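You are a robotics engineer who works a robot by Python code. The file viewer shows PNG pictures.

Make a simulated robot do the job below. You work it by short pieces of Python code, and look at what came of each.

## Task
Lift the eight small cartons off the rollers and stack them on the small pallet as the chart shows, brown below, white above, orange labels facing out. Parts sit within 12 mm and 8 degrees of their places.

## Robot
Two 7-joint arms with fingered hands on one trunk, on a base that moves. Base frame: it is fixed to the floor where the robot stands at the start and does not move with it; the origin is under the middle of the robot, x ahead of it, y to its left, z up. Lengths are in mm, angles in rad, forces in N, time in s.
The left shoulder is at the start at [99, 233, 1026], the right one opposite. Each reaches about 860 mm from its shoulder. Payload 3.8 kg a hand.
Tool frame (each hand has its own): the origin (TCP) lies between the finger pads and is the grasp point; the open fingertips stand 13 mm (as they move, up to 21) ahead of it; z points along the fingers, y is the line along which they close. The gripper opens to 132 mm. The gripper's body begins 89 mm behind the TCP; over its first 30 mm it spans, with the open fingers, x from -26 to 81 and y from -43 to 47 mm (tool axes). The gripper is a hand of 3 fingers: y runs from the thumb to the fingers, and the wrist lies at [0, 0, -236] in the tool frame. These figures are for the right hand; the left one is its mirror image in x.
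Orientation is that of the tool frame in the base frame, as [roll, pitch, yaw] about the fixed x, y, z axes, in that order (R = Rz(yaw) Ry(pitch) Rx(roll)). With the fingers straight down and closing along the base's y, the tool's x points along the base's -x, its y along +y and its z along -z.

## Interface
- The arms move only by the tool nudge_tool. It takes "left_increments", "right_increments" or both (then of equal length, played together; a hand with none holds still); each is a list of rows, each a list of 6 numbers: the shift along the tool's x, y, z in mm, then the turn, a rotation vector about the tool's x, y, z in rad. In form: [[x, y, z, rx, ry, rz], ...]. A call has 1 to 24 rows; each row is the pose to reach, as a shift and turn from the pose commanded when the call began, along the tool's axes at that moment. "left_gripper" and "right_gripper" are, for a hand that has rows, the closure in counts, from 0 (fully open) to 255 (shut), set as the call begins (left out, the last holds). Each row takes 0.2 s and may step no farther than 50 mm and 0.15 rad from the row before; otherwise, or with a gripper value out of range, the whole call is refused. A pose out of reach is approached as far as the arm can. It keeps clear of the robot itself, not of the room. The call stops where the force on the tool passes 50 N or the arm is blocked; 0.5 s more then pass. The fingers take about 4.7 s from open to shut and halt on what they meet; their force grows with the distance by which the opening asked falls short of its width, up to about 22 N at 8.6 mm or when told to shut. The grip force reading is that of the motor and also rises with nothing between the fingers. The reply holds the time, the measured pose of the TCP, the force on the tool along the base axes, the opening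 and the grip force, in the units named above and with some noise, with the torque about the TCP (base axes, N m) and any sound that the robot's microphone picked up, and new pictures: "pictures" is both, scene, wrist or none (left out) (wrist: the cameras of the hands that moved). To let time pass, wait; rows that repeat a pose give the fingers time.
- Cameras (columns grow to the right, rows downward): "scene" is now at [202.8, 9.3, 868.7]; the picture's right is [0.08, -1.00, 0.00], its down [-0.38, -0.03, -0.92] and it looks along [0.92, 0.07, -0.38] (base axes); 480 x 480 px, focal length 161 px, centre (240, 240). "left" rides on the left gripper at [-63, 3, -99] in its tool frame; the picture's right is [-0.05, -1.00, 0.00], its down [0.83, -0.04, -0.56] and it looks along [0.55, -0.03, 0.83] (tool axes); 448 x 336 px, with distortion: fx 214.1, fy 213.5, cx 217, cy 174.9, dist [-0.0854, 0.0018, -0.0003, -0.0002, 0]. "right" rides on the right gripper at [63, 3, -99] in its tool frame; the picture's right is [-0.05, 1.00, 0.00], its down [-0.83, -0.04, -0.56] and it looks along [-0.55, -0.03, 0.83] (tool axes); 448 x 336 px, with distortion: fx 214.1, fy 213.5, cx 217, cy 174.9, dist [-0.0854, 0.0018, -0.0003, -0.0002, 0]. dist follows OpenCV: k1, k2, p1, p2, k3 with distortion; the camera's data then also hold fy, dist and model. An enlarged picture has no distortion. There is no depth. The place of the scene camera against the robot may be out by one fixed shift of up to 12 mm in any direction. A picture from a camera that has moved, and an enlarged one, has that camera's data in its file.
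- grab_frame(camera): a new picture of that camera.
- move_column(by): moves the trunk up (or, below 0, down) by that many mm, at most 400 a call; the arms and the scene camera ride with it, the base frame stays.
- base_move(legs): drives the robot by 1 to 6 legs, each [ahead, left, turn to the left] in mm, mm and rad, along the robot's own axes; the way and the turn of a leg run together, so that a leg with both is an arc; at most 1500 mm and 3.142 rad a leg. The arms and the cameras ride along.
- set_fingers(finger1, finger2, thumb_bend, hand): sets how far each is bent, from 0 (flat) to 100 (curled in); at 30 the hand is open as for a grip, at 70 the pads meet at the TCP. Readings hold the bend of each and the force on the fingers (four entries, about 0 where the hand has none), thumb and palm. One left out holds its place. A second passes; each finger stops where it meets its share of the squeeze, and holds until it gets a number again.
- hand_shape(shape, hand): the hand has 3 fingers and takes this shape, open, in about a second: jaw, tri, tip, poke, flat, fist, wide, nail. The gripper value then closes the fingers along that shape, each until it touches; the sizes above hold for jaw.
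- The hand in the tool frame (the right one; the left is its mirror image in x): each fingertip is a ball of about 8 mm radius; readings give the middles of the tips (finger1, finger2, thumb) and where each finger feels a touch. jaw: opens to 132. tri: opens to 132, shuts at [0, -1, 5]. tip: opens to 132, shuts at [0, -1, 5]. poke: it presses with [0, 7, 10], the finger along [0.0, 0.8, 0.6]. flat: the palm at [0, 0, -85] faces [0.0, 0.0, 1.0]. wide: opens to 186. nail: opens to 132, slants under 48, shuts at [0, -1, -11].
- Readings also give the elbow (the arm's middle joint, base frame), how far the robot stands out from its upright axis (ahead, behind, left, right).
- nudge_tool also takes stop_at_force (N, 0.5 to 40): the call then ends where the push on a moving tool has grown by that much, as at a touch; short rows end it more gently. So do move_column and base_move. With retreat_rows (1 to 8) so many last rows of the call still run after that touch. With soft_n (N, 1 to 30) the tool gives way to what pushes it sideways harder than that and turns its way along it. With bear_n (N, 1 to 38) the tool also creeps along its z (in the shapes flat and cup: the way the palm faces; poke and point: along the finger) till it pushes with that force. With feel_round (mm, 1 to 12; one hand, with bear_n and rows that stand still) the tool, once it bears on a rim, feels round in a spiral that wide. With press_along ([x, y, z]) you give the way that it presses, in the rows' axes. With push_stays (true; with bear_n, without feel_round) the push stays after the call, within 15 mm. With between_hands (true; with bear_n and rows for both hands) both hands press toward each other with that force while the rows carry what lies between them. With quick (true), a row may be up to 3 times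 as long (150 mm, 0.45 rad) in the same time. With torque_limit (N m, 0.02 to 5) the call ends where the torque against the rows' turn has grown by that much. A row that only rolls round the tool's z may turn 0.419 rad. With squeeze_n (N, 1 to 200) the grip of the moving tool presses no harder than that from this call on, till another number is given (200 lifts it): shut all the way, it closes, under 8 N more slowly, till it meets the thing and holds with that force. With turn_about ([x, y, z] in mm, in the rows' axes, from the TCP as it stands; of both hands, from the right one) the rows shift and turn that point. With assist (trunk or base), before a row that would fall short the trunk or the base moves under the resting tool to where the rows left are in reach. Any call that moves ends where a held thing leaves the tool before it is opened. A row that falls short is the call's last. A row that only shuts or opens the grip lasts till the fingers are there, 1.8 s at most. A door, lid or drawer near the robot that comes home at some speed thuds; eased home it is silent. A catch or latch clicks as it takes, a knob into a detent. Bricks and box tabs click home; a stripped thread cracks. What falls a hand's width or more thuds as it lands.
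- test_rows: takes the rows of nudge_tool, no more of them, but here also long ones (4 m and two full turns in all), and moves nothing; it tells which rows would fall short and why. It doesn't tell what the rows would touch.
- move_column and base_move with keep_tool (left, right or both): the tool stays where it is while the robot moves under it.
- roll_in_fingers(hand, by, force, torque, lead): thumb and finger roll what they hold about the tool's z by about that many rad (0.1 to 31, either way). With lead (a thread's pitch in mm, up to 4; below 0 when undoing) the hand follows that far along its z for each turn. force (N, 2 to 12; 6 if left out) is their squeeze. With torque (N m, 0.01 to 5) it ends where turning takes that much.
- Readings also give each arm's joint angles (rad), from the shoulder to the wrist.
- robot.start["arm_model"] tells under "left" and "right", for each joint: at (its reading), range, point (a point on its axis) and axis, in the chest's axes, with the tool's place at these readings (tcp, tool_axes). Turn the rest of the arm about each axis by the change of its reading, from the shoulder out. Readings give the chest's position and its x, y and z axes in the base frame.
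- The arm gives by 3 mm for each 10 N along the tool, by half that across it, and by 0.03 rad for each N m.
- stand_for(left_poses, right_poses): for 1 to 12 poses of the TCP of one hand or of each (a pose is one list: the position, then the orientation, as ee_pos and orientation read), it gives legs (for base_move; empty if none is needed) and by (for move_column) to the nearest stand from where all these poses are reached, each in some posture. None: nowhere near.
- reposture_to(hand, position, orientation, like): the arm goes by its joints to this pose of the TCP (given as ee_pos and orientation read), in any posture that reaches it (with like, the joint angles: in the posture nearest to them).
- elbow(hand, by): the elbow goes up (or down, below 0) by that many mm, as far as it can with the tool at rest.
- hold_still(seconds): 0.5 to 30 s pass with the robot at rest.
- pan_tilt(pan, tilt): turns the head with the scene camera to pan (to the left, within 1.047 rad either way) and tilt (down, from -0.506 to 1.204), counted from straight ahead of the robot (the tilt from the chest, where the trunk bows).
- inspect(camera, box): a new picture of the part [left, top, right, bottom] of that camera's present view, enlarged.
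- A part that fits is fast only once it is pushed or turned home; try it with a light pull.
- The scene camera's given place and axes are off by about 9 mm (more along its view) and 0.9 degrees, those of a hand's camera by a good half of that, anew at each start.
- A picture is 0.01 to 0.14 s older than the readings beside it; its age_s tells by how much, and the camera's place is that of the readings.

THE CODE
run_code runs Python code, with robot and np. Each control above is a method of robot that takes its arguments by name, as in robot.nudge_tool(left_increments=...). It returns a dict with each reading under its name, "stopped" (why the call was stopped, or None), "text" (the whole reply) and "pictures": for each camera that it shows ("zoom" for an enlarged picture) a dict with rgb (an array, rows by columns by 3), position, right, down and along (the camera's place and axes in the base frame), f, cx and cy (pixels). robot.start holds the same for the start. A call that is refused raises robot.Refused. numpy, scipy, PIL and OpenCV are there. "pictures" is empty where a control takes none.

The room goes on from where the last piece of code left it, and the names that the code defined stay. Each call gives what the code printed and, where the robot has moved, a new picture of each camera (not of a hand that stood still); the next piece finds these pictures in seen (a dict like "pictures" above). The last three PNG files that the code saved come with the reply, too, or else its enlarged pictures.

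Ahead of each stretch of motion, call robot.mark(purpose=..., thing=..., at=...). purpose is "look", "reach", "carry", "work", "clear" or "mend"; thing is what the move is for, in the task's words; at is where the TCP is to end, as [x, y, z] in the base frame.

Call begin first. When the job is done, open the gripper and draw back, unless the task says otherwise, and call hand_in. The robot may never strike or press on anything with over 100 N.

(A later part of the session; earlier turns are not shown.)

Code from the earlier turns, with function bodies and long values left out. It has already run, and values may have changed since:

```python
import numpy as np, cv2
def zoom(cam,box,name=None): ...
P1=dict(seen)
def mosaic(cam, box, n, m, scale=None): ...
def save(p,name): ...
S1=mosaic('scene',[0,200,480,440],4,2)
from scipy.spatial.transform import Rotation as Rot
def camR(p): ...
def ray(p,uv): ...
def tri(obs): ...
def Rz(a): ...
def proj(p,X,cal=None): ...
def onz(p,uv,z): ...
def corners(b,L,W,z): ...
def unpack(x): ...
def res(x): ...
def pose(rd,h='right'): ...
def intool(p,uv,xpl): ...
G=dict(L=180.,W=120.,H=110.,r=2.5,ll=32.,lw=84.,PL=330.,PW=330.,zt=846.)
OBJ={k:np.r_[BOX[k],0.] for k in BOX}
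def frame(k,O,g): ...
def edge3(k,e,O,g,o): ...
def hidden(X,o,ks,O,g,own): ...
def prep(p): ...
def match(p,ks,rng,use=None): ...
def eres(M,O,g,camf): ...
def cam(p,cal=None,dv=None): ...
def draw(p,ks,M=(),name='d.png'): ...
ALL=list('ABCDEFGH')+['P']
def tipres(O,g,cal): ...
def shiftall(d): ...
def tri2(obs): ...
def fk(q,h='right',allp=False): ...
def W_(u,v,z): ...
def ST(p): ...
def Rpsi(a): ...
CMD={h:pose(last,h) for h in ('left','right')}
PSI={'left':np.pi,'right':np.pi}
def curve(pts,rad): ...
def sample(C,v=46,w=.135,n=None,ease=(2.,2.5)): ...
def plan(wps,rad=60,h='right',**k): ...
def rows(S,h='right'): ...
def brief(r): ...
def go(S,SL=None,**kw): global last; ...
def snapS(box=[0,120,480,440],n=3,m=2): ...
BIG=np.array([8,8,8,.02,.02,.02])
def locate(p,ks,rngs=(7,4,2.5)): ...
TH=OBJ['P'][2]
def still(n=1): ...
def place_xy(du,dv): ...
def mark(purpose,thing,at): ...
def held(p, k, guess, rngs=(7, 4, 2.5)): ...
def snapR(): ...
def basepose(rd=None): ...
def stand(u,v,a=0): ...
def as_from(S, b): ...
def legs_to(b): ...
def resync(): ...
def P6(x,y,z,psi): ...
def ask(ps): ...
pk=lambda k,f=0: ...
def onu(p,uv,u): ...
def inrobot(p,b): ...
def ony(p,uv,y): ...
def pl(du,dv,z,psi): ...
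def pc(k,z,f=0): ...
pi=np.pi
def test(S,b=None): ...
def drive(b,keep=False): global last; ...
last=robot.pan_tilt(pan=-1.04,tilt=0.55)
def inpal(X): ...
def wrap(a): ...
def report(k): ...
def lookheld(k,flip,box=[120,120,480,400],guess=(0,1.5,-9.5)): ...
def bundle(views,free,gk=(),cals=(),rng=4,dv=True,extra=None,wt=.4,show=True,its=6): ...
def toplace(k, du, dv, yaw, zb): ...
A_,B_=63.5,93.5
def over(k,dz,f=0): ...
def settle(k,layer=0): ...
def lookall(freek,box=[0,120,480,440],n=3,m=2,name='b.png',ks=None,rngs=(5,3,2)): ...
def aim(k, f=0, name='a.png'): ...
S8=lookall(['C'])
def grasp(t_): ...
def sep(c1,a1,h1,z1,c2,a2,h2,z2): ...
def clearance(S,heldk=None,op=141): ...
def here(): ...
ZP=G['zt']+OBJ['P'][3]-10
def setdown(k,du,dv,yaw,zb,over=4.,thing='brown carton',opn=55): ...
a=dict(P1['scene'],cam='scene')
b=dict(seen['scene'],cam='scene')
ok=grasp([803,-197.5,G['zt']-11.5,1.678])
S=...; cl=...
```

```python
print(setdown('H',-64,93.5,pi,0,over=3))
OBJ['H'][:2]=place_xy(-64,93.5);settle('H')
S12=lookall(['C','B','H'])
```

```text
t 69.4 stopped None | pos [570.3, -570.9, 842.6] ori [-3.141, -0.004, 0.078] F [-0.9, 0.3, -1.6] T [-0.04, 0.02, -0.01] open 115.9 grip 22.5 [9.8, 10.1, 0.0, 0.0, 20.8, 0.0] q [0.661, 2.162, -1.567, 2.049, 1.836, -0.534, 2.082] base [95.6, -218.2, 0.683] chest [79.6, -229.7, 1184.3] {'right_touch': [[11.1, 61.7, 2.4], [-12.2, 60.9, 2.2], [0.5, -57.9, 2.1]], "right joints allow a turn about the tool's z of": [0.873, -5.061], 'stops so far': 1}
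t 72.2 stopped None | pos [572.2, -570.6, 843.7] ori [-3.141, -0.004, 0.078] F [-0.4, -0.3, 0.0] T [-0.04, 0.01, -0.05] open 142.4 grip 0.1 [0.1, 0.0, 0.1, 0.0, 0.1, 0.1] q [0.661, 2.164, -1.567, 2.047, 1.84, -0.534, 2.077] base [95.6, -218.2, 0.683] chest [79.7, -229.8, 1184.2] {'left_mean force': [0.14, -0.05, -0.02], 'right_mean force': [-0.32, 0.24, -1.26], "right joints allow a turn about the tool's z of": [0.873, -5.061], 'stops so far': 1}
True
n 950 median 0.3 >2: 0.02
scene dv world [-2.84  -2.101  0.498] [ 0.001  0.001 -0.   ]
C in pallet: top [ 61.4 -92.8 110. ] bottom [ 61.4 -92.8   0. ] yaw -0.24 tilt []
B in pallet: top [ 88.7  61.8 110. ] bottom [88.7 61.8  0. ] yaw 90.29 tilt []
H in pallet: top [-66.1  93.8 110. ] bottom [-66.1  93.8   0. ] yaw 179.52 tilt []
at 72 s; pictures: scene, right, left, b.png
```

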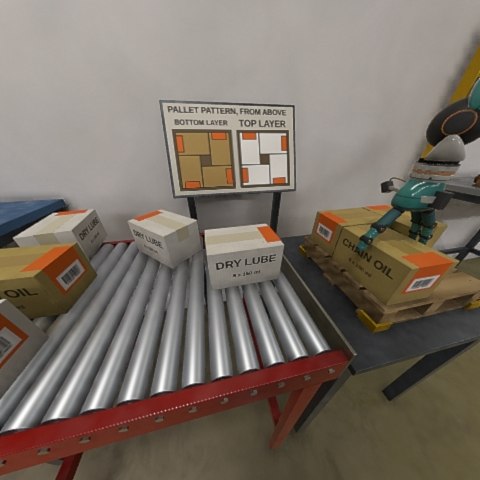

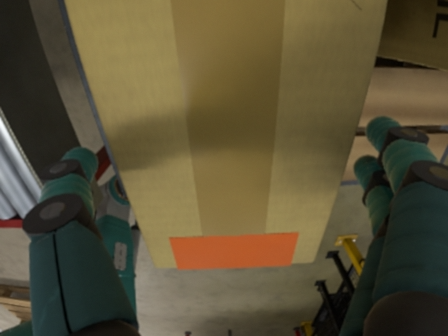

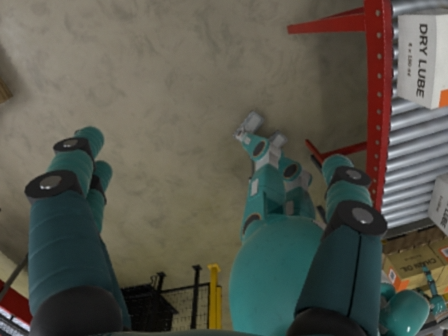

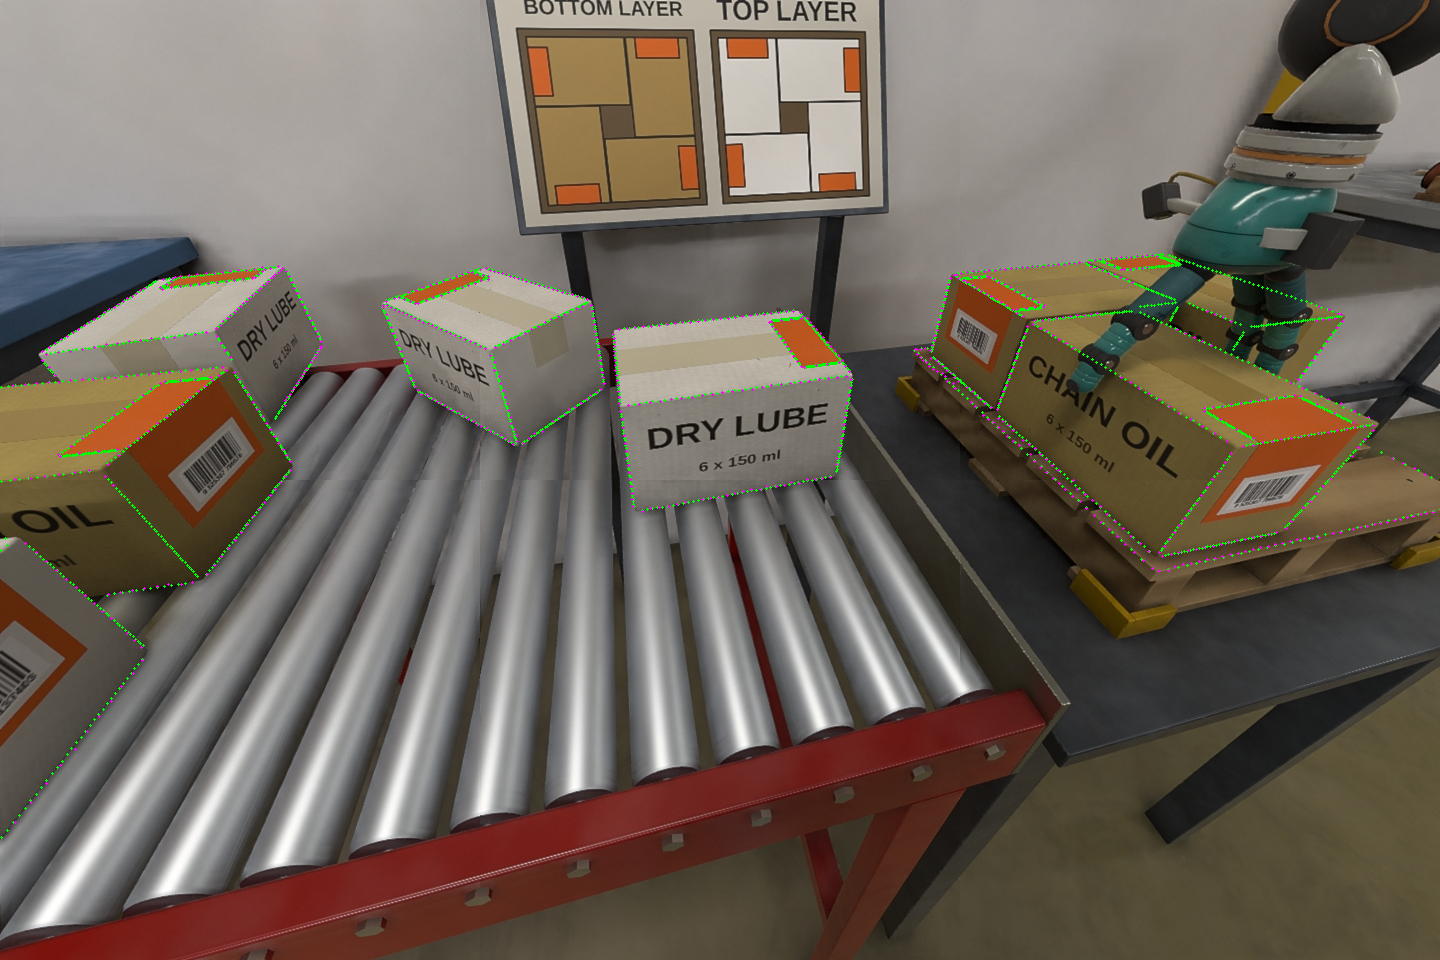

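```python
TAU=0.
def Ry(a): return np.array([[np.cos(a),0,np.sin(a)],[0,1,0],[-np.sin(a),0,np.cos(a)]])
def T5(w,tau=0.): return np.r_[np.array(w,float)[:4],tau]
def here(): return np.r_[CMD['right'][0],PSI['right'],TAU]
def still(n=1): return np.tile(here(),(n,1))
def up(d): return np.array([0,0,d,0,0.])
def sample(C,v=46,w=.135,n=None,ease=(2.,2.5)):
    d=np.diff(C,axis=0);c=np.r_[0,np.cumsum(np.maximum(np.linalg.norm(d[:,:3],axis=1)/v,np.linalg.norm(d[:,3:],axis=1)/w))]
    def prof(n):
        i=np.arange(n)+.5;return np.minimum(1,np.minimum((i+.25)/(ease[0]+.25),(n-i+.25)/(ease[1]+.25)))
    if n is None:
        n=1
        while prof(n).sum()<c[-1]: n+=1
    s=np.cumsum(prof(n));s=s/s[-1]*c[-1]
    return np.stack([np.interp(s,c,C[:,i]) for i in range(C.shape[1])],1)
def plan(wps,rad=60,**k): return sample(curve([here()]+[w if len(w)==5 else T5(w) for w in wps],rad),**k)
def Rof(s): return Rpsi(s[3])@Ry(s[4])
def rows(S,h='right'):
    p,R=CMD[h];out=[]
    for s in S:
        rv=Rot.from_matrix(R.T@Rof(s)).as_rotvec();a=np.linalg.norm(rv)
        if a>1e-6:
            alt=rv*(1-2*pi/a);want=PSI[h]-s[3]
            if abs(alt[2]-want)<abs(rv[2]-want) and abs(want)>2.5: rv=alt
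        out.append([float(v) for v in np.r_[R.T@(s[:3]-p),rv]])
    return out
def resync():
    global TAU
    for h in CMD:
        CMD[h]=pose(last,h);R=CMD[h][1];ps=np.arctan2(R[1,0],R[0,0]);PSI[h]=PSI[h]+wrap(ps-PSI[h])
    TAU=float(np.arcsin(CMD['right'][1][2,0]))
def go(S,**kw):
    global last,TAU
    assert len(S)<=24
    last=robot.nudge_tool(right_increments=rows(S),**kw);e=S[-1]
    CMD['right']=(e[:3].copy(),Rof(e));PSI['right']=e[3];TAU=e[4]
    if last['stopped']: resync()
    brief(last);return last
def test(S,b=None):
    S=np.array([w if len(w)==5 else T5(w) for w in S])
    if b is not None: S=as_from(S,b)
    t=robot.test_rows(right_increments=rows(S))['text']
    return '\n'.join(l for l in t.split('\n') if 'fingertips' not in l)
def via(u,v,z,psi,tau=0): return np.r_[W_(u,v,z),TH+psi,tau]
sD=[T5(pc('D',z,pi),.17) for z in (900,840,990)]+[via(600,-270,990,pi/2,.17)]+[T5(pl(-122,-64,z,pi/2),.17) for z in (990,838,890)]+[pl(-280,-64,880,pi/2),pl(-280,-64,785,pi/2),pl(-230,-64,785,pi/2)]
sE=[T5(pc('E',z,pi),-.25) for z in (900,840,990)]+[T5(pl(94,-64,z,pi/2),-.25) for z in (990,945)]
sA=[via(580,-270,950,pi/2)]+[pc('A',z,pi) for z in (900,840,990)]+[via(580,-70,990,1.2)]+[pl(-64,-94,z,0) for z in (990,945)]
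sG=[pc('G',z) for z in (900,840,990)]+[pl(-94,64,z,pi/2) for z in (990,945)]
for s_ in [(190,-72,.33),(180,-80,.4)]:
    for n_,q in zip('DEAG',(sD,sE,sA,sG)): print(s_,n_,test(q,stand(*s_)))
b=stand(188,-70,.34)
tgt=as_from([T5(over('D',45,pi),.17)],b)[0];print(ST(tgt),tgt[3]-TH)
S=plan([here()+up(75),via(540,-150,915,1.2,.1),tgt],rad=[(38,90),200])
print(len(S),clearance(S[:,:4]) if False else '',test(S))
```

```text
(190, -72, 0.33) D every row is in reach
(190, -72, 0.33) E every row is in reach
(190, -72, 0.33) A every row is in reach
(190, -72, 0.33) G every row is in reach
(180, -80, 0.4) D every row is in reach
(180, -80, 0.4) E every row is in reach
(180, -80, 0.4) A every row is in reach
(180, -80, 0.4) G right hand would fall short: row 4 (row 4: joint 2 at its end (1 is at the shoulder); short by 68.0 mm and 0.087 rad; another posture of the arm reaches the last pose; with assist the robot looks for a place from which the rows are in reach)
[413.003 160.531 897.669] 1.8128630703037014
21  every row is in reach
at 72 s; pictures: scene
```

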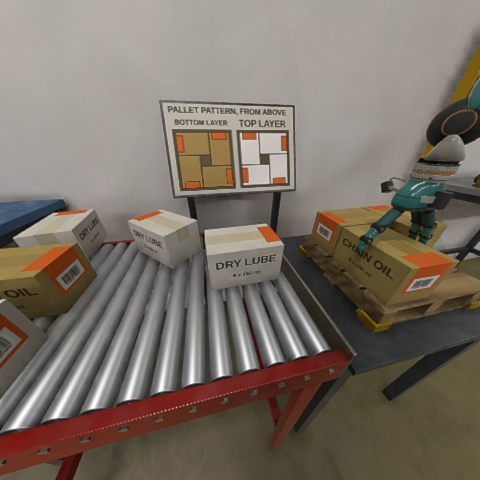

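```python
_cl=clearance
def clearance(S,heldk=None,op=141): return _cl(np.array(S)[:,:4],heldk,op)
b=stand(188,-68,.32)
tgt=as_from([T5(over('D',42,pi),.17)],b)[0]
mark('reach','brown carton',over('D',-11))
S=plan([here()+up(75),via(540,-150,912,1.2,.1),tgt],rad=[(38,90),200])
cl=clearance(S);print(cl)
if min(cl.values())>6:
    go(S)
    if not last['stopped']: drive(b)
    print(last['left_ee_pos'],ST(last['left_ee_pos']))
    S13=lookall(['C','B','H'],box=[0,160,480,480]);g_,R7=aim('D',pi);print(g_)
```

```text
{'A': 29.0, 'B': 55.6, 'C': 35.6, 'D': 39.6, 'E': 43.1, 'H': 9.4}
t 77.5 stopped None | pos [391.5, 202.2, 896.4] ori [3.138, -0.172, 1.917] F [0.9, -0.8, 0.8] T [-0.04, -0.01, -0.02] open 142.5 grip 0.0 [0.0, 0.0, 0.0, 0.1, 0.0, 0.1] q [1.543, 0.124, -1.185, 0.986, 1.36, -1.388, 1.477] base [95.6, -218.2, 0.683] chest [79.7, -229.8, 1184.3] {"right joints allow a turn about the tool's z of": [1.571, -4.363], 'stops so far': 1}
legs [[170.3370660228081, 92.28936922552853, -0.27669610042819115]] aim [193.162 -51.542   0.406] now [189.34  -64.561] 0.3226961004281911 cmd [590.678 274.573 894.669] 1.6451669698755103
t 79.7 stopped None | pos [591.0, 278.5, 896.0] ori [3.139, -0.171, 1.646] F [-0.4, -0.4, -0.4] T [0.0, -0.02, 0.0] open 142.5 grip 0.1 [0.1, 0.0, 0.0, 0.1, 0.0, 0.0] q [1.541, 0.126, -1.185, 0.99, 1.36, -1.386, 1.477] base [194.2, -48.0, 0.409] chest [175.2, -55.4, 1183.3] {'stops so far': 1}
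[192.4, 486.8, 1140.4] [ 233.645  468.404 1140.4  ]
n 902 median 0.35 >2: 0.02
scene dv world [-0.763 -2.013  0.091] [ 0.001 -0.     0.   ]
C in pallet: top [ 61.7 -92.9 110. ] bottom [ 61.7 -92.9   0. ] yaw -0.31 tilt []
B in pallet: top [ 89.3  61.8 110. ] bottom [89.3 61.8  0. ] yaw 90.39 tilt []
H in pallet: top [-66.2  94.  110. ] bottom [-66.2  94.    0. ] yaw 179.64 tilt []
n 279 median 0.79 >2: 0.2
hand cam: centre [587.316 270.039 853.416] minus model [-3.191  0.078  0.747] in tool [-15.288  -4.414  40.563] yaw -0.0007693377117314881
[586.994 266.112 852.086   1.644]
at 80 s; pictures: scene, right, left, b.png, a.png
```

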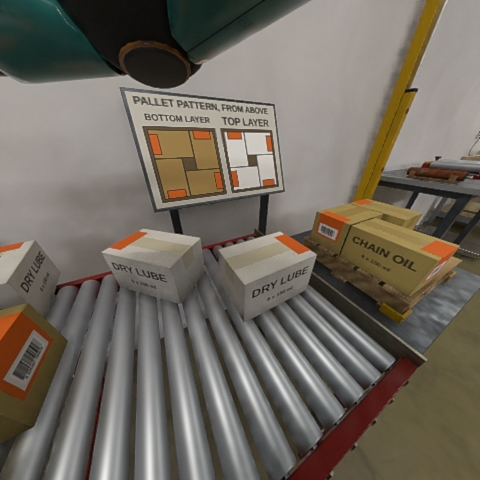

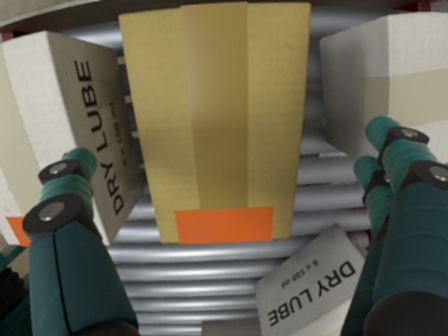

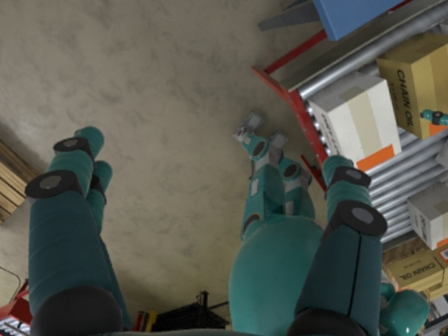

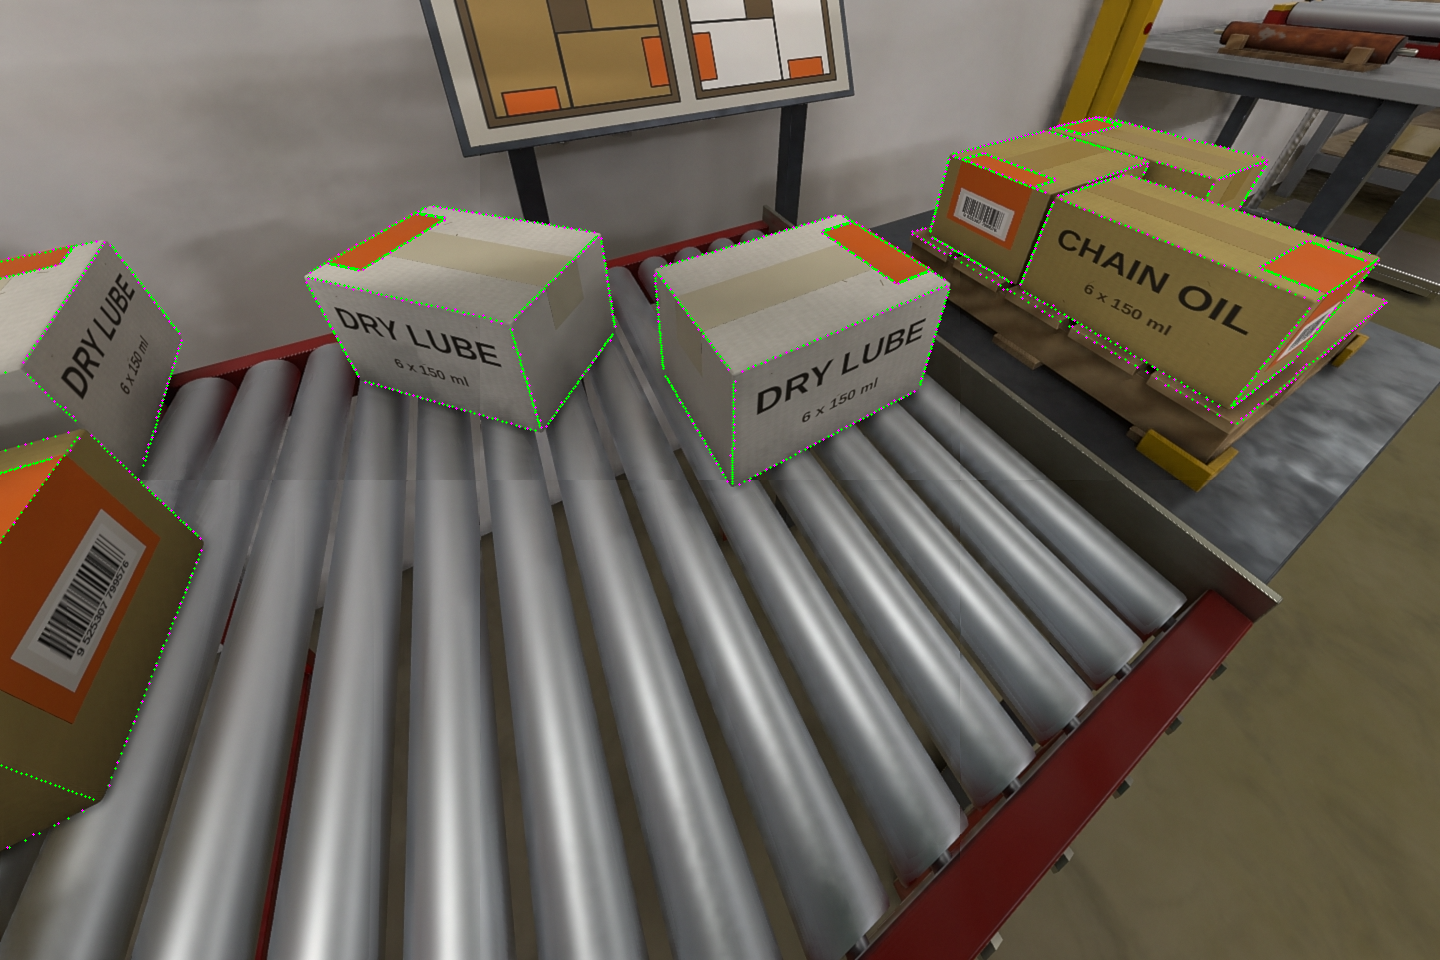

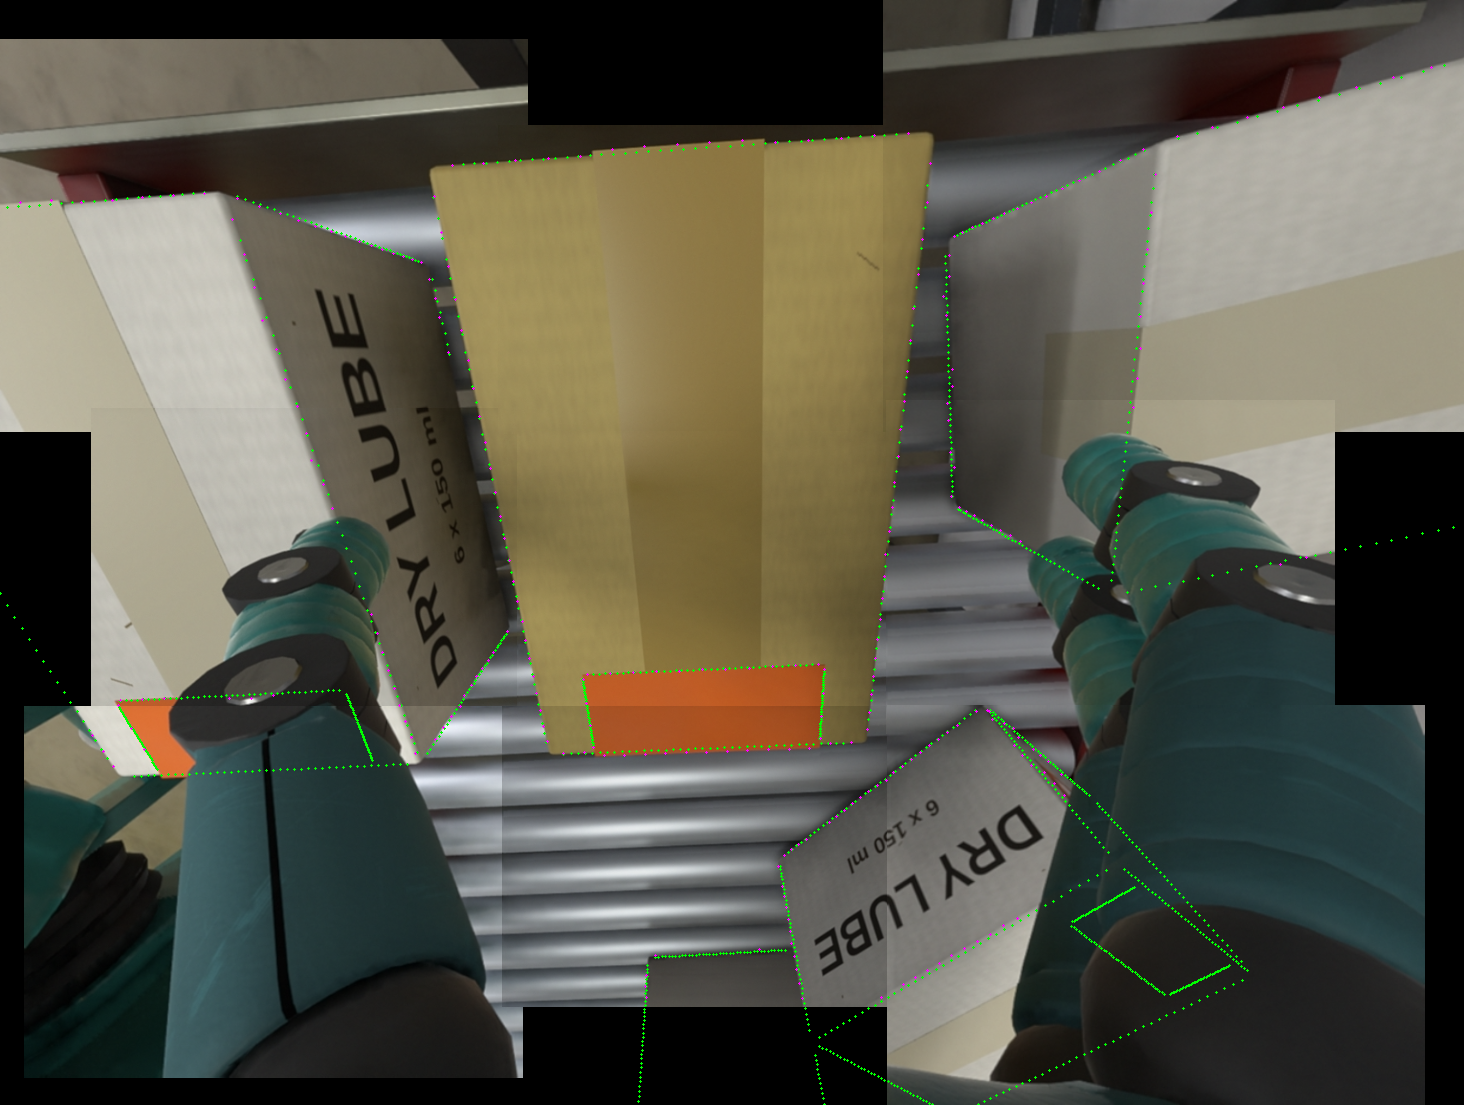

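```python
def grasp(t_):
    p=here();t_=T5(t_,TAU)
    S=p+np.outer([.2,.5,.82,1],t_-p);S[:,[0,1,3]]=(p+np.outer([.7,1,1,1],t_-p))[:,[0,1,3]]
    go(S)
    if last['stopped'] or abs(last['right_force'][2])>4: return False
    go(still(1),right_gripper=255)
    return 112<last['right_opening']<121 and last['right_finger_force']>15
def setdown(k,du,dv,yaw,zb,over=3.,thing='brown carton',opn=55):
    t_=T5(toplace(k,du,dv,yaw,zb-over),TAU);p=here()
    S=p+np.outer([.08,.2,.36,.54,.72,.88,1.],t_-p);S[:,[0,1,3]]=(p+np.outer([.28,.58,.85,1,1,1,1],t_-p))[:,[0,1,3]]
    go(S,stop_at_force=14)
    if last['right_force'][2]>-6.5 and abs(last['right_ee_pos'][2]-(ZP+zb))<6:
        mark('clear',thing,CMD['right'][0]+[0,0,60])
        go(still(1),right_gripper=opn)
        OBJ[k][:3]=np.r_[place_xy(du,dv),TH+yaw];settle(k,round(zb/110));return True
    return False
ok=grasp([586,268.5,G['zt']-12.5,1.644]);print(ok)
S=plan([here()+up(140),T5(pl(-130,-72,978,pi/2),.17)],rad=[(40,90)],v=49.8,ease=(1.6,1.6))
print(len(S),clearance(S,'D',118),test(S[::2]));print(np.linalg.norm(np.diff(np.vstack([here(),S])[:,:3],axis=0),axis=1))
```

```text
t 80.9 stopped None | pos [587.8, 271.6, 843.2] ori [3.14, -0.171, 1.646] F [0.6, -0.1, -0.2] T [0.0, 0.02, 0.02] open 142.5 grip 0.0 [0.0, 0.0, 0.1, 0.0, 0.1, 0.0] q [1.456, 0.108, -1.222, 0.986, 1.302, -1.319, 1.473] base [194.3, -47.9, 0.409] chest [175.6, -54.9, 1183.3] {"right joints allow a turn about the tool's z of": [1.571, -4.363], 'stops so far': 1}
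t 82.8 stopped None | pos [587.5, 271.5, 846.6] ori [3.141, -0.171, 1.646] F [2.4, -0.5, 0.5] T [-0.02, -0.05, 0.02] open 115.9 grip 22.1 [10.1, 11.7, 0.0, 0.1, 19.9, 0.0] q [1.456, 0.108, -1.22, 0.983, 1.306, -1.321, 1.47] base [194.3, -47.9, 0.409] chest [175.7, -54.9, 1183.3] {'left_mean force': [0.05, 0.19, -0.14], 'right_mean force': [0.61, 0.27, -0.15], 'right_touch': [[11.0, 58.3, 6.2], [-12.4, 59.8, 4.5], [0.5, -58.9, 1.4]], "right joints allow a turn about the tool's z of": [1.571, -4.363], 'stops so far': 1}
True
25 {'A': 25.5, 'B': 51.7, 'C': 32.4, 'E': 25.1, 'F': 47.4, 'G': 32.1, 'H': 25.2} every row is in reach
[19.387 45.236 47.55  46.084 47.741 47.821 47.821 47.821 47.821 47.821 47.821 47.821 47.821 47.821 47.821 47.821 47.821 47.821 47.821 47.821 47.821 47.821
 47.821 45.236 19.387]
at 83 s; pictures: scene, right
```

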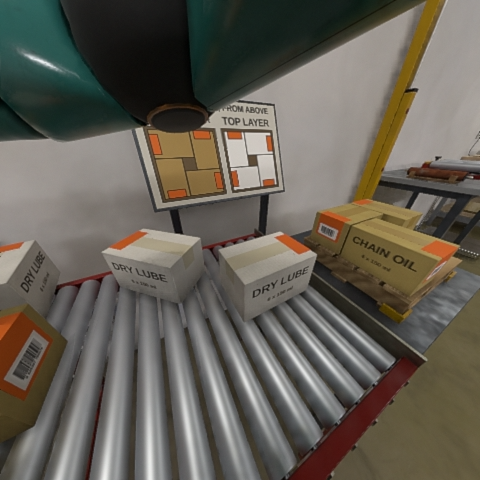

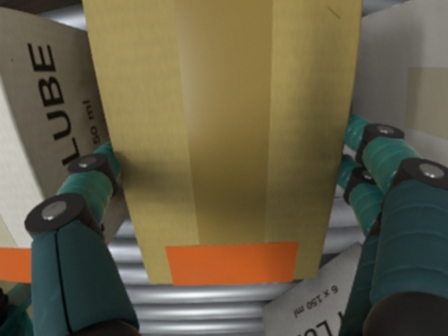

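```python
R8=snapR();keepD=OBJ['D'].copy();OBJ['D'][:2]=[587.3,270]
for rng in (4,2.5,1.5): M,s=bundle([(R8,['D'])],{'D':[0,1,2,3]},rng=rng,dv=False)
print(frame('D',OBJ,G)[0],frame('D',OBJ,G)[0]-pose(last)[0],OBJ['D'][2],s);draw(R8,['D'],M,'a.png');OBJ['D']=keepD
```

```text
n 70 median 0.39 >2: 0.2
n 69 median 0.44 >2: 0.19
n 60 median 0.31 >2: 0.05
[587.097 268.331 850.859] [-0.403 -3.169  4.259] -1.4983109547922941 [0.077 0.275 0.001 0.134]
at 83 s; pictures: a.png
```

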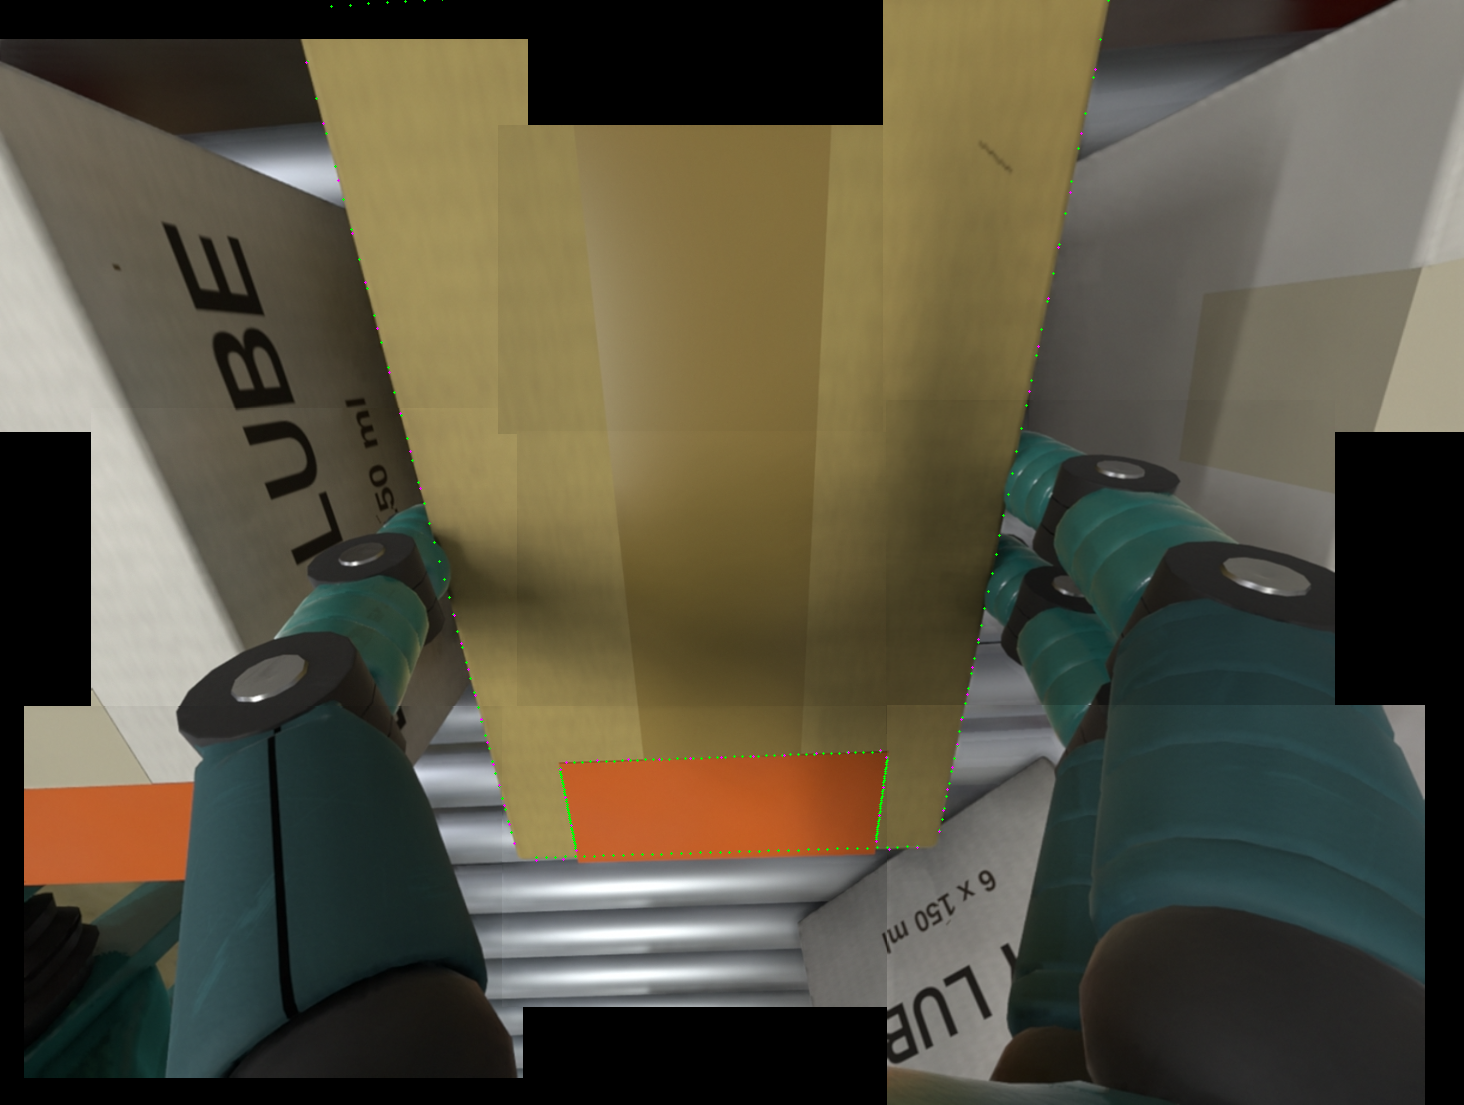

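```python
mark('carry','brown carton',pl(-121,-62.5,ZP+5,pi/2))
S=plan([here()+up(143),T5(pl(-128,-36,983,pi/2),.17)],rad=[(40,90)],v=49.8,ease=(2.2,1.6))
print(len(S),clearance(S,'D',118))
go(S)
def lookheld(k,flip,box=[180,140,480,360],dz=9.5,rngs=(6,4,3,2)):
    p=snapS(box,3,2);tp,tR=pose(last);X=tp+[0,0,dz]+tR[:,1]*1.
    OBJ[k]=np.r_[X[0],X[1],np.arctan2(tR[1,0],tR[0,0])+flip,X[2]-G['zt'],0,0]
    p['vs']=BIG
    for rng in rngs: M,s=bundle([(p,ALL)],{k:[0,1,2,3,4,5]},rng=rng,show=rng==2)
    c,R=frame(k,OBJ,G)
    print('dv world',p['R']@p['dv'][:3],p['R']@p['dv'][3:],'| top centre - tcp (u,v,z)',ST(c-tp),'yaw off',wrap(OBJ[k][2]-np.arctan2(tR[1,0],tR[0,0])-flip),'sd',s[:4],'tcp',inpal(tp),'cmd',inpal(CMD['right'][0]));report(k)
    draw(p,ALL,M,'b.png');return p
S14=lookheld('D',pi,dz=4.5)
```

```text
24 {'A': 25.5, 'B': 55.7, 'C': 37.9, 'E': 29.4, 'F': 47.4, 'G': 35.0, 'H': 30.1}
t 88.1 stopped None | pos [519.6, -703.2, 982.4] ori [3.133, -0.177, 1.662] F [-0.6, 0.3, -11.3] T [0.01, 0.0, -0.01] open 114.2 grip 21.8 [10.0, 11.4, 0.0, 0.1, 21.6, 0.1] q [1.175, 2.342, -1.991, 1.281, 2.482, -1.237, -0.84] base [194.3, -47.9, 0.409] chest [174.9, -55.4, 1185.0] {'right_touch': [[11.2, 59.2, 5.9], [-11.7, 59.1, 5.9], [0.0, -59.3, -0.4]], "right joints allow a turn about the tool's z of": [4.014, -2.269], 'stops so far': 1}
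n 687 median 0.27 >2: 0.02
dv world [-1.264 -2.556  0.238] [ 0.002 -0.001  0.001] | top centre - tcp (u,v,z) [-0.094 -5.442  4.705] yaw off -0.06491796679669815 sd [3.111 4.961 0.04  1.799] tcp [-125.821  -31.201  240.533] cmd [-128.     -36.     241.133]
D in pallet: top [-125.9  -36.6  245.2] bottom [-127.2  -34.9  135.3] yaw -93.44 tilt [-0.72  0.87]
at 88 s; pictures: scene, right, b.png
```

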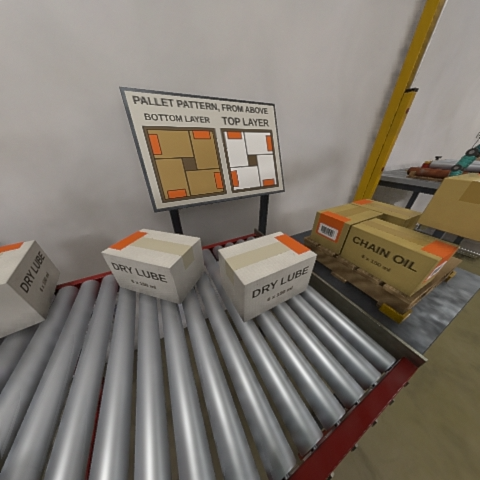

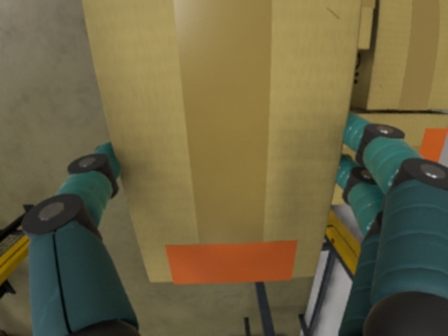

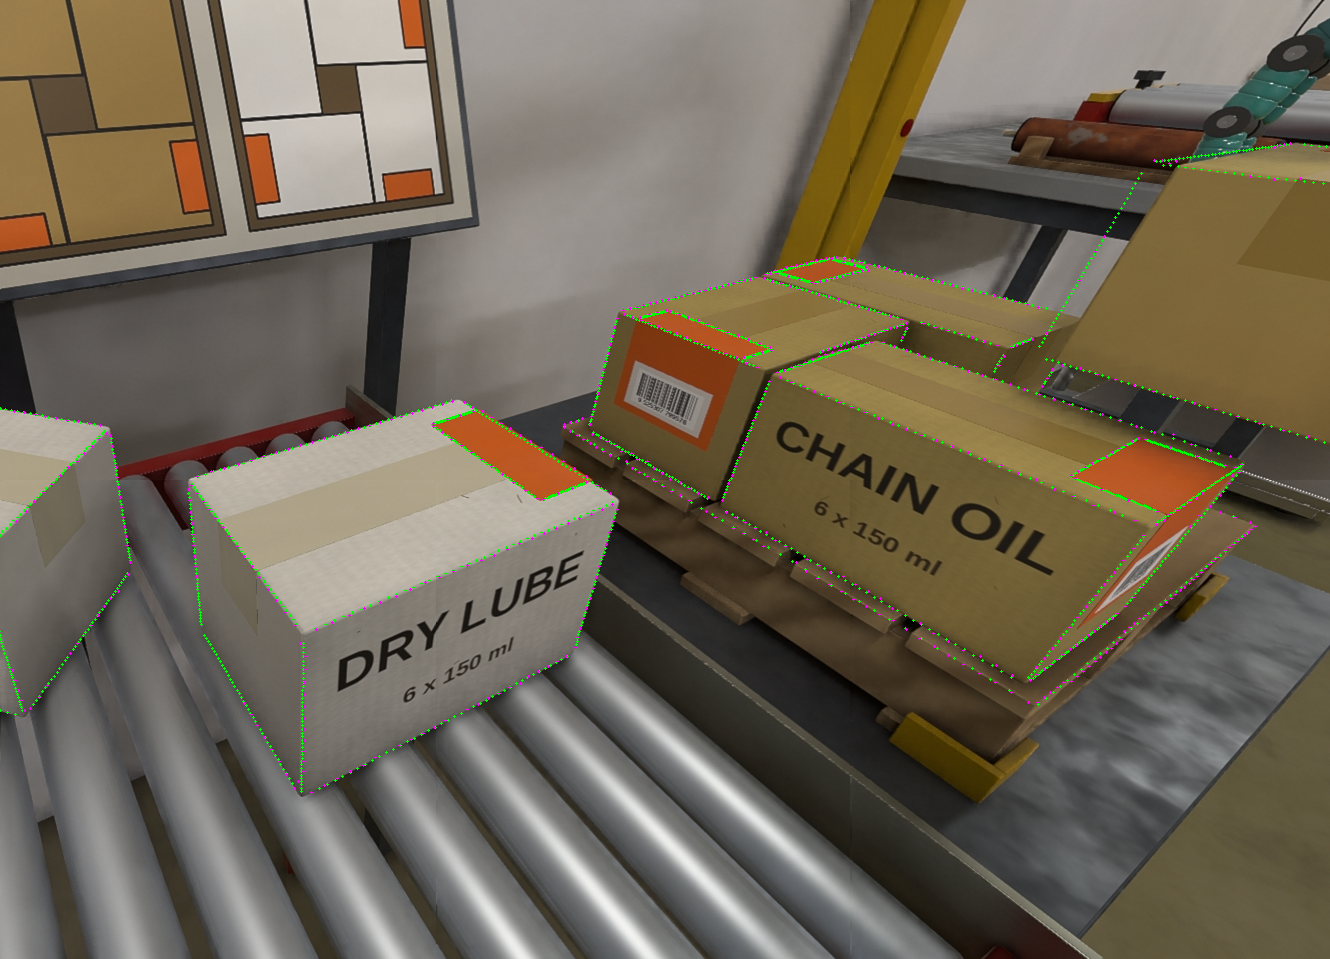

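```python
def lookheld2(k,flip,off=(0,0,9.5),box=[180,140,480,360],ps=None):
    q=snapR();tp,tR=pose(last);X=tp+W_(*off)
    OBJ[k]=np.r_[X[0],X[1],np.arctan2(tR[1,0],tR[0,0])+flip,X[2]-G['zt'],0,0]
    for rng in (3,2,1.5): M,s=bundle([(q,[k])],{k:[0,1,2,3,4,5]},rng=rng,dv=False,show=False)
    print('in hand: top centre - tcp',ST(frame(k,OBJ,G)[0]-tp),'yaw off',wrap(OBJ[k][2]-np.arctan2(tR[1,0],tR[0,0])-flip),'tilt',OBJ[k][4:]);report(k)
    p=ps or snapS(box,3,2);p['vs']=BIG;q['vs']=np.array([4,4,4,.004,.004,.004])
    for rng in (6,4,3,2): M,s=bundle([(p,ALL),(q,ALL)],{k:[0,1,2,3,4,5]},rng=rng,show=rng==2)
    print('hand dv world',ST(q['R']@q['dv'][:3]),q['R']@q['dv'][3:],'| top centre - tcp (u,v,z)',ST(frame(k,OBJ,G)[0]-tp),'sd',s[:4],'tcp',inpal(tp),'cmd',inpal(CMD['right'][0]));report(k)
    draw(p,ALL,M,'b.png');draw(q,ALL,M,'a.png');return p,q
_,R9=lookheld2('D',pi,(0,-3,4.3),ps=S14)
```

```text
in hand: top centre - tcp [-0.599 -2.615  4.734] yaw off -0.0036312829962072968 tilt [0.004 0.014]
D in pallet: top [-126.4  -33.8  245.3] bottom [-126.   -32.3  135.3] yaw -89.93 tilt [0.22 0.78]
n 862 median 0.29 >2: 0.05
hand dv world [-5.457 -1.163  0.462] [ 0.     0.003 -0.001] | top centre - tcp (u,v,z) [-6.335 -3.832  5.153] sd [0.651 0.994 0.003 0.601] tcp [-125.821  -31.201  240.533] cmd [-128.     -36.     241.133]
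D in pallet: top [-132.2  -35.   245.7] bottom [-132.2  -33.5  135.7] yaw -89.99 tilt [-0.01  0.82]
at 88 s; pictures: b.png, a.png
```

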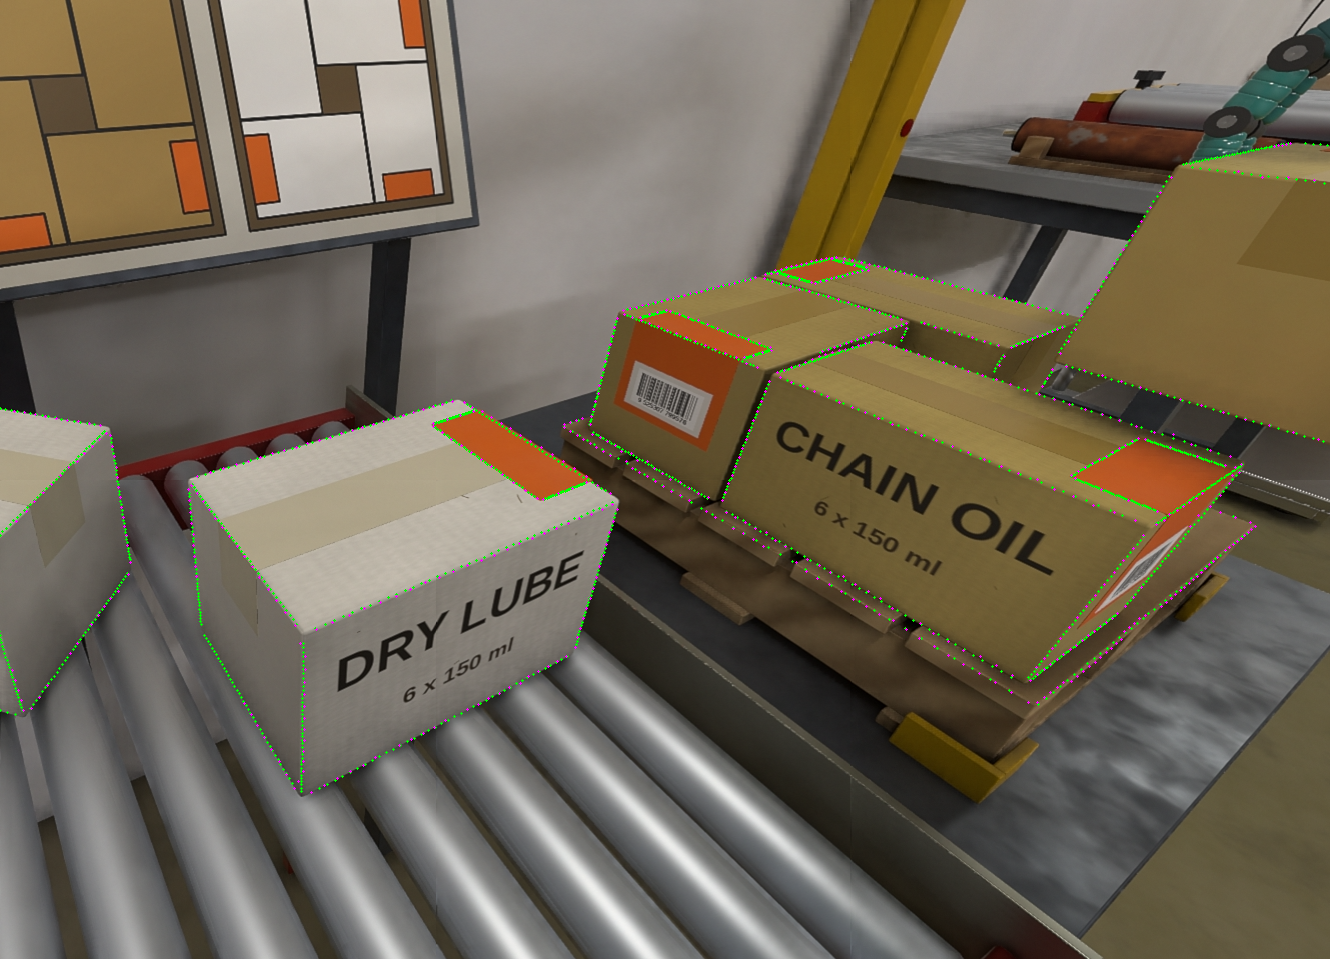

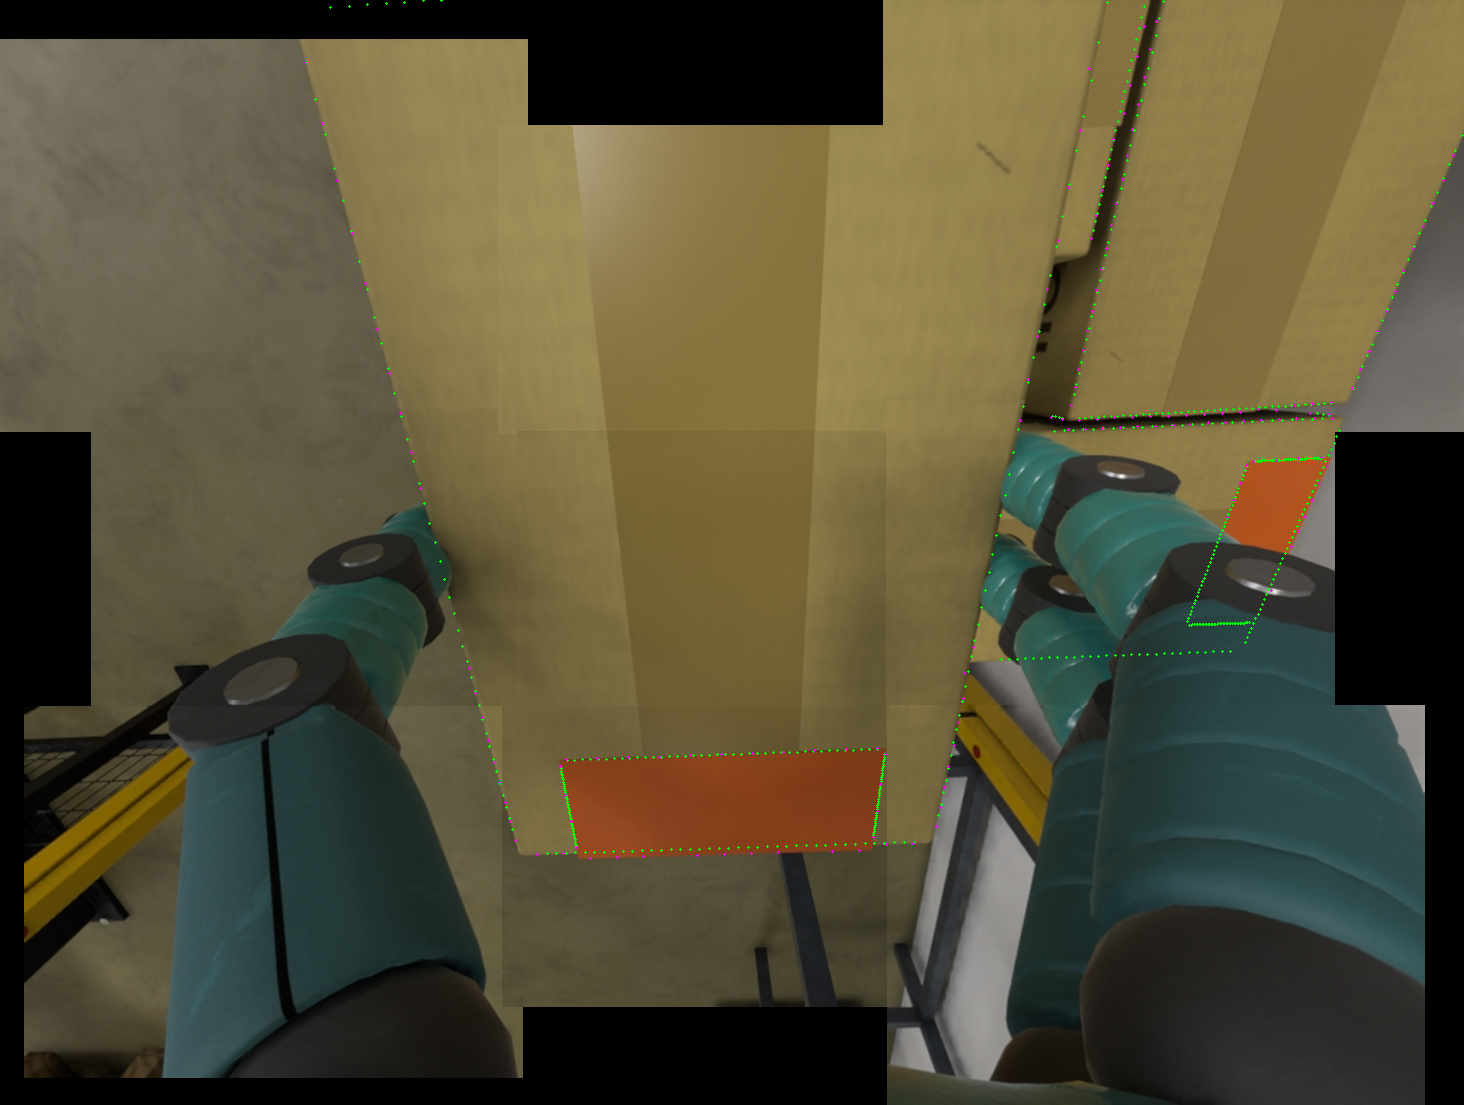

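```python
t_=T5(toplace('D',-124,-73,-pi/2,20),TAU)
S=plan([t_+up(116)+np.r_[W_(-2,-6,0),0,0],t_],rad=[(35,25)],v=35,ease=(1.5,2))
print(len(S),clearance(S,'D',118));print([inpal(s[:3]).round() for s in S])
go(S)
_,R10=lookheld2('D',pi,(0,-3,4.5))
```

```text
6 {'C': 12.7, 'H': 19.5, 'pal': 24.3}
[array([-126.,  -50.,  241.]), array([-122.,  -78.,  228.]), array([-121.,  -79.,  195.]), array([-120.,  -77.,  162.]), array([-120.,  -76.,  136.]), array([-120.,  -76.,  125.])]
t 91.4 stopped None | pos [529.1, -742.0, 873.1] ori [3.134, -0.172, 1.659] F [0.3, -0.1, -10.7] T [0.02, 0.02, -0.01] open 114.5 grip 22.0 [10.4, 11.3, 0.0, 0.1, 21.6, 0.0] q [2.379, 2.468, -2.541, 0.871, 1.773, -1.447, -0.812] base [194.3, -47.9, 0.409] chest [174.6, -55.6, 1185.1] {'right_touch': [[10.1, 59.5, 5.9], [-11.6, 58.9, 5.9], [0.2, -58.2, 0.1]], "right joints allow a turn about the tool's z of": [3.665, -2.094], 'stops so far': 1}
in hand: top centre - tcp [ 1.    -3.128  3.967] yaw off -0.003353335318927897 tilt [0.001 0.02 ]
D in pallet: top [-118.7  -73.8  135.2] bottom [-118.6  -71.7   25.2] yaw -90.08 tilt [0.03 1.12]
n 835 median 0.27 >2: 0.02
hand dv world [-6.055  0.412  0.478] [-0. -0. -0.] | top centre - tcp (u,v,z) [-5.212 -2.71   4.446] sd [0.454 0.454 0.002 0.478] tcp [-119.701  -70.676  131.233] cmd [-119.82   -75.537  125.436]
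D in pallet: top [-124.9  -73.4  135.7] bottom [-124.2  -71.3   25.7] yaw -90.06 tilt [0.38 1.06]
at 91 s; pictures: scene, right, b.png, a.png
```

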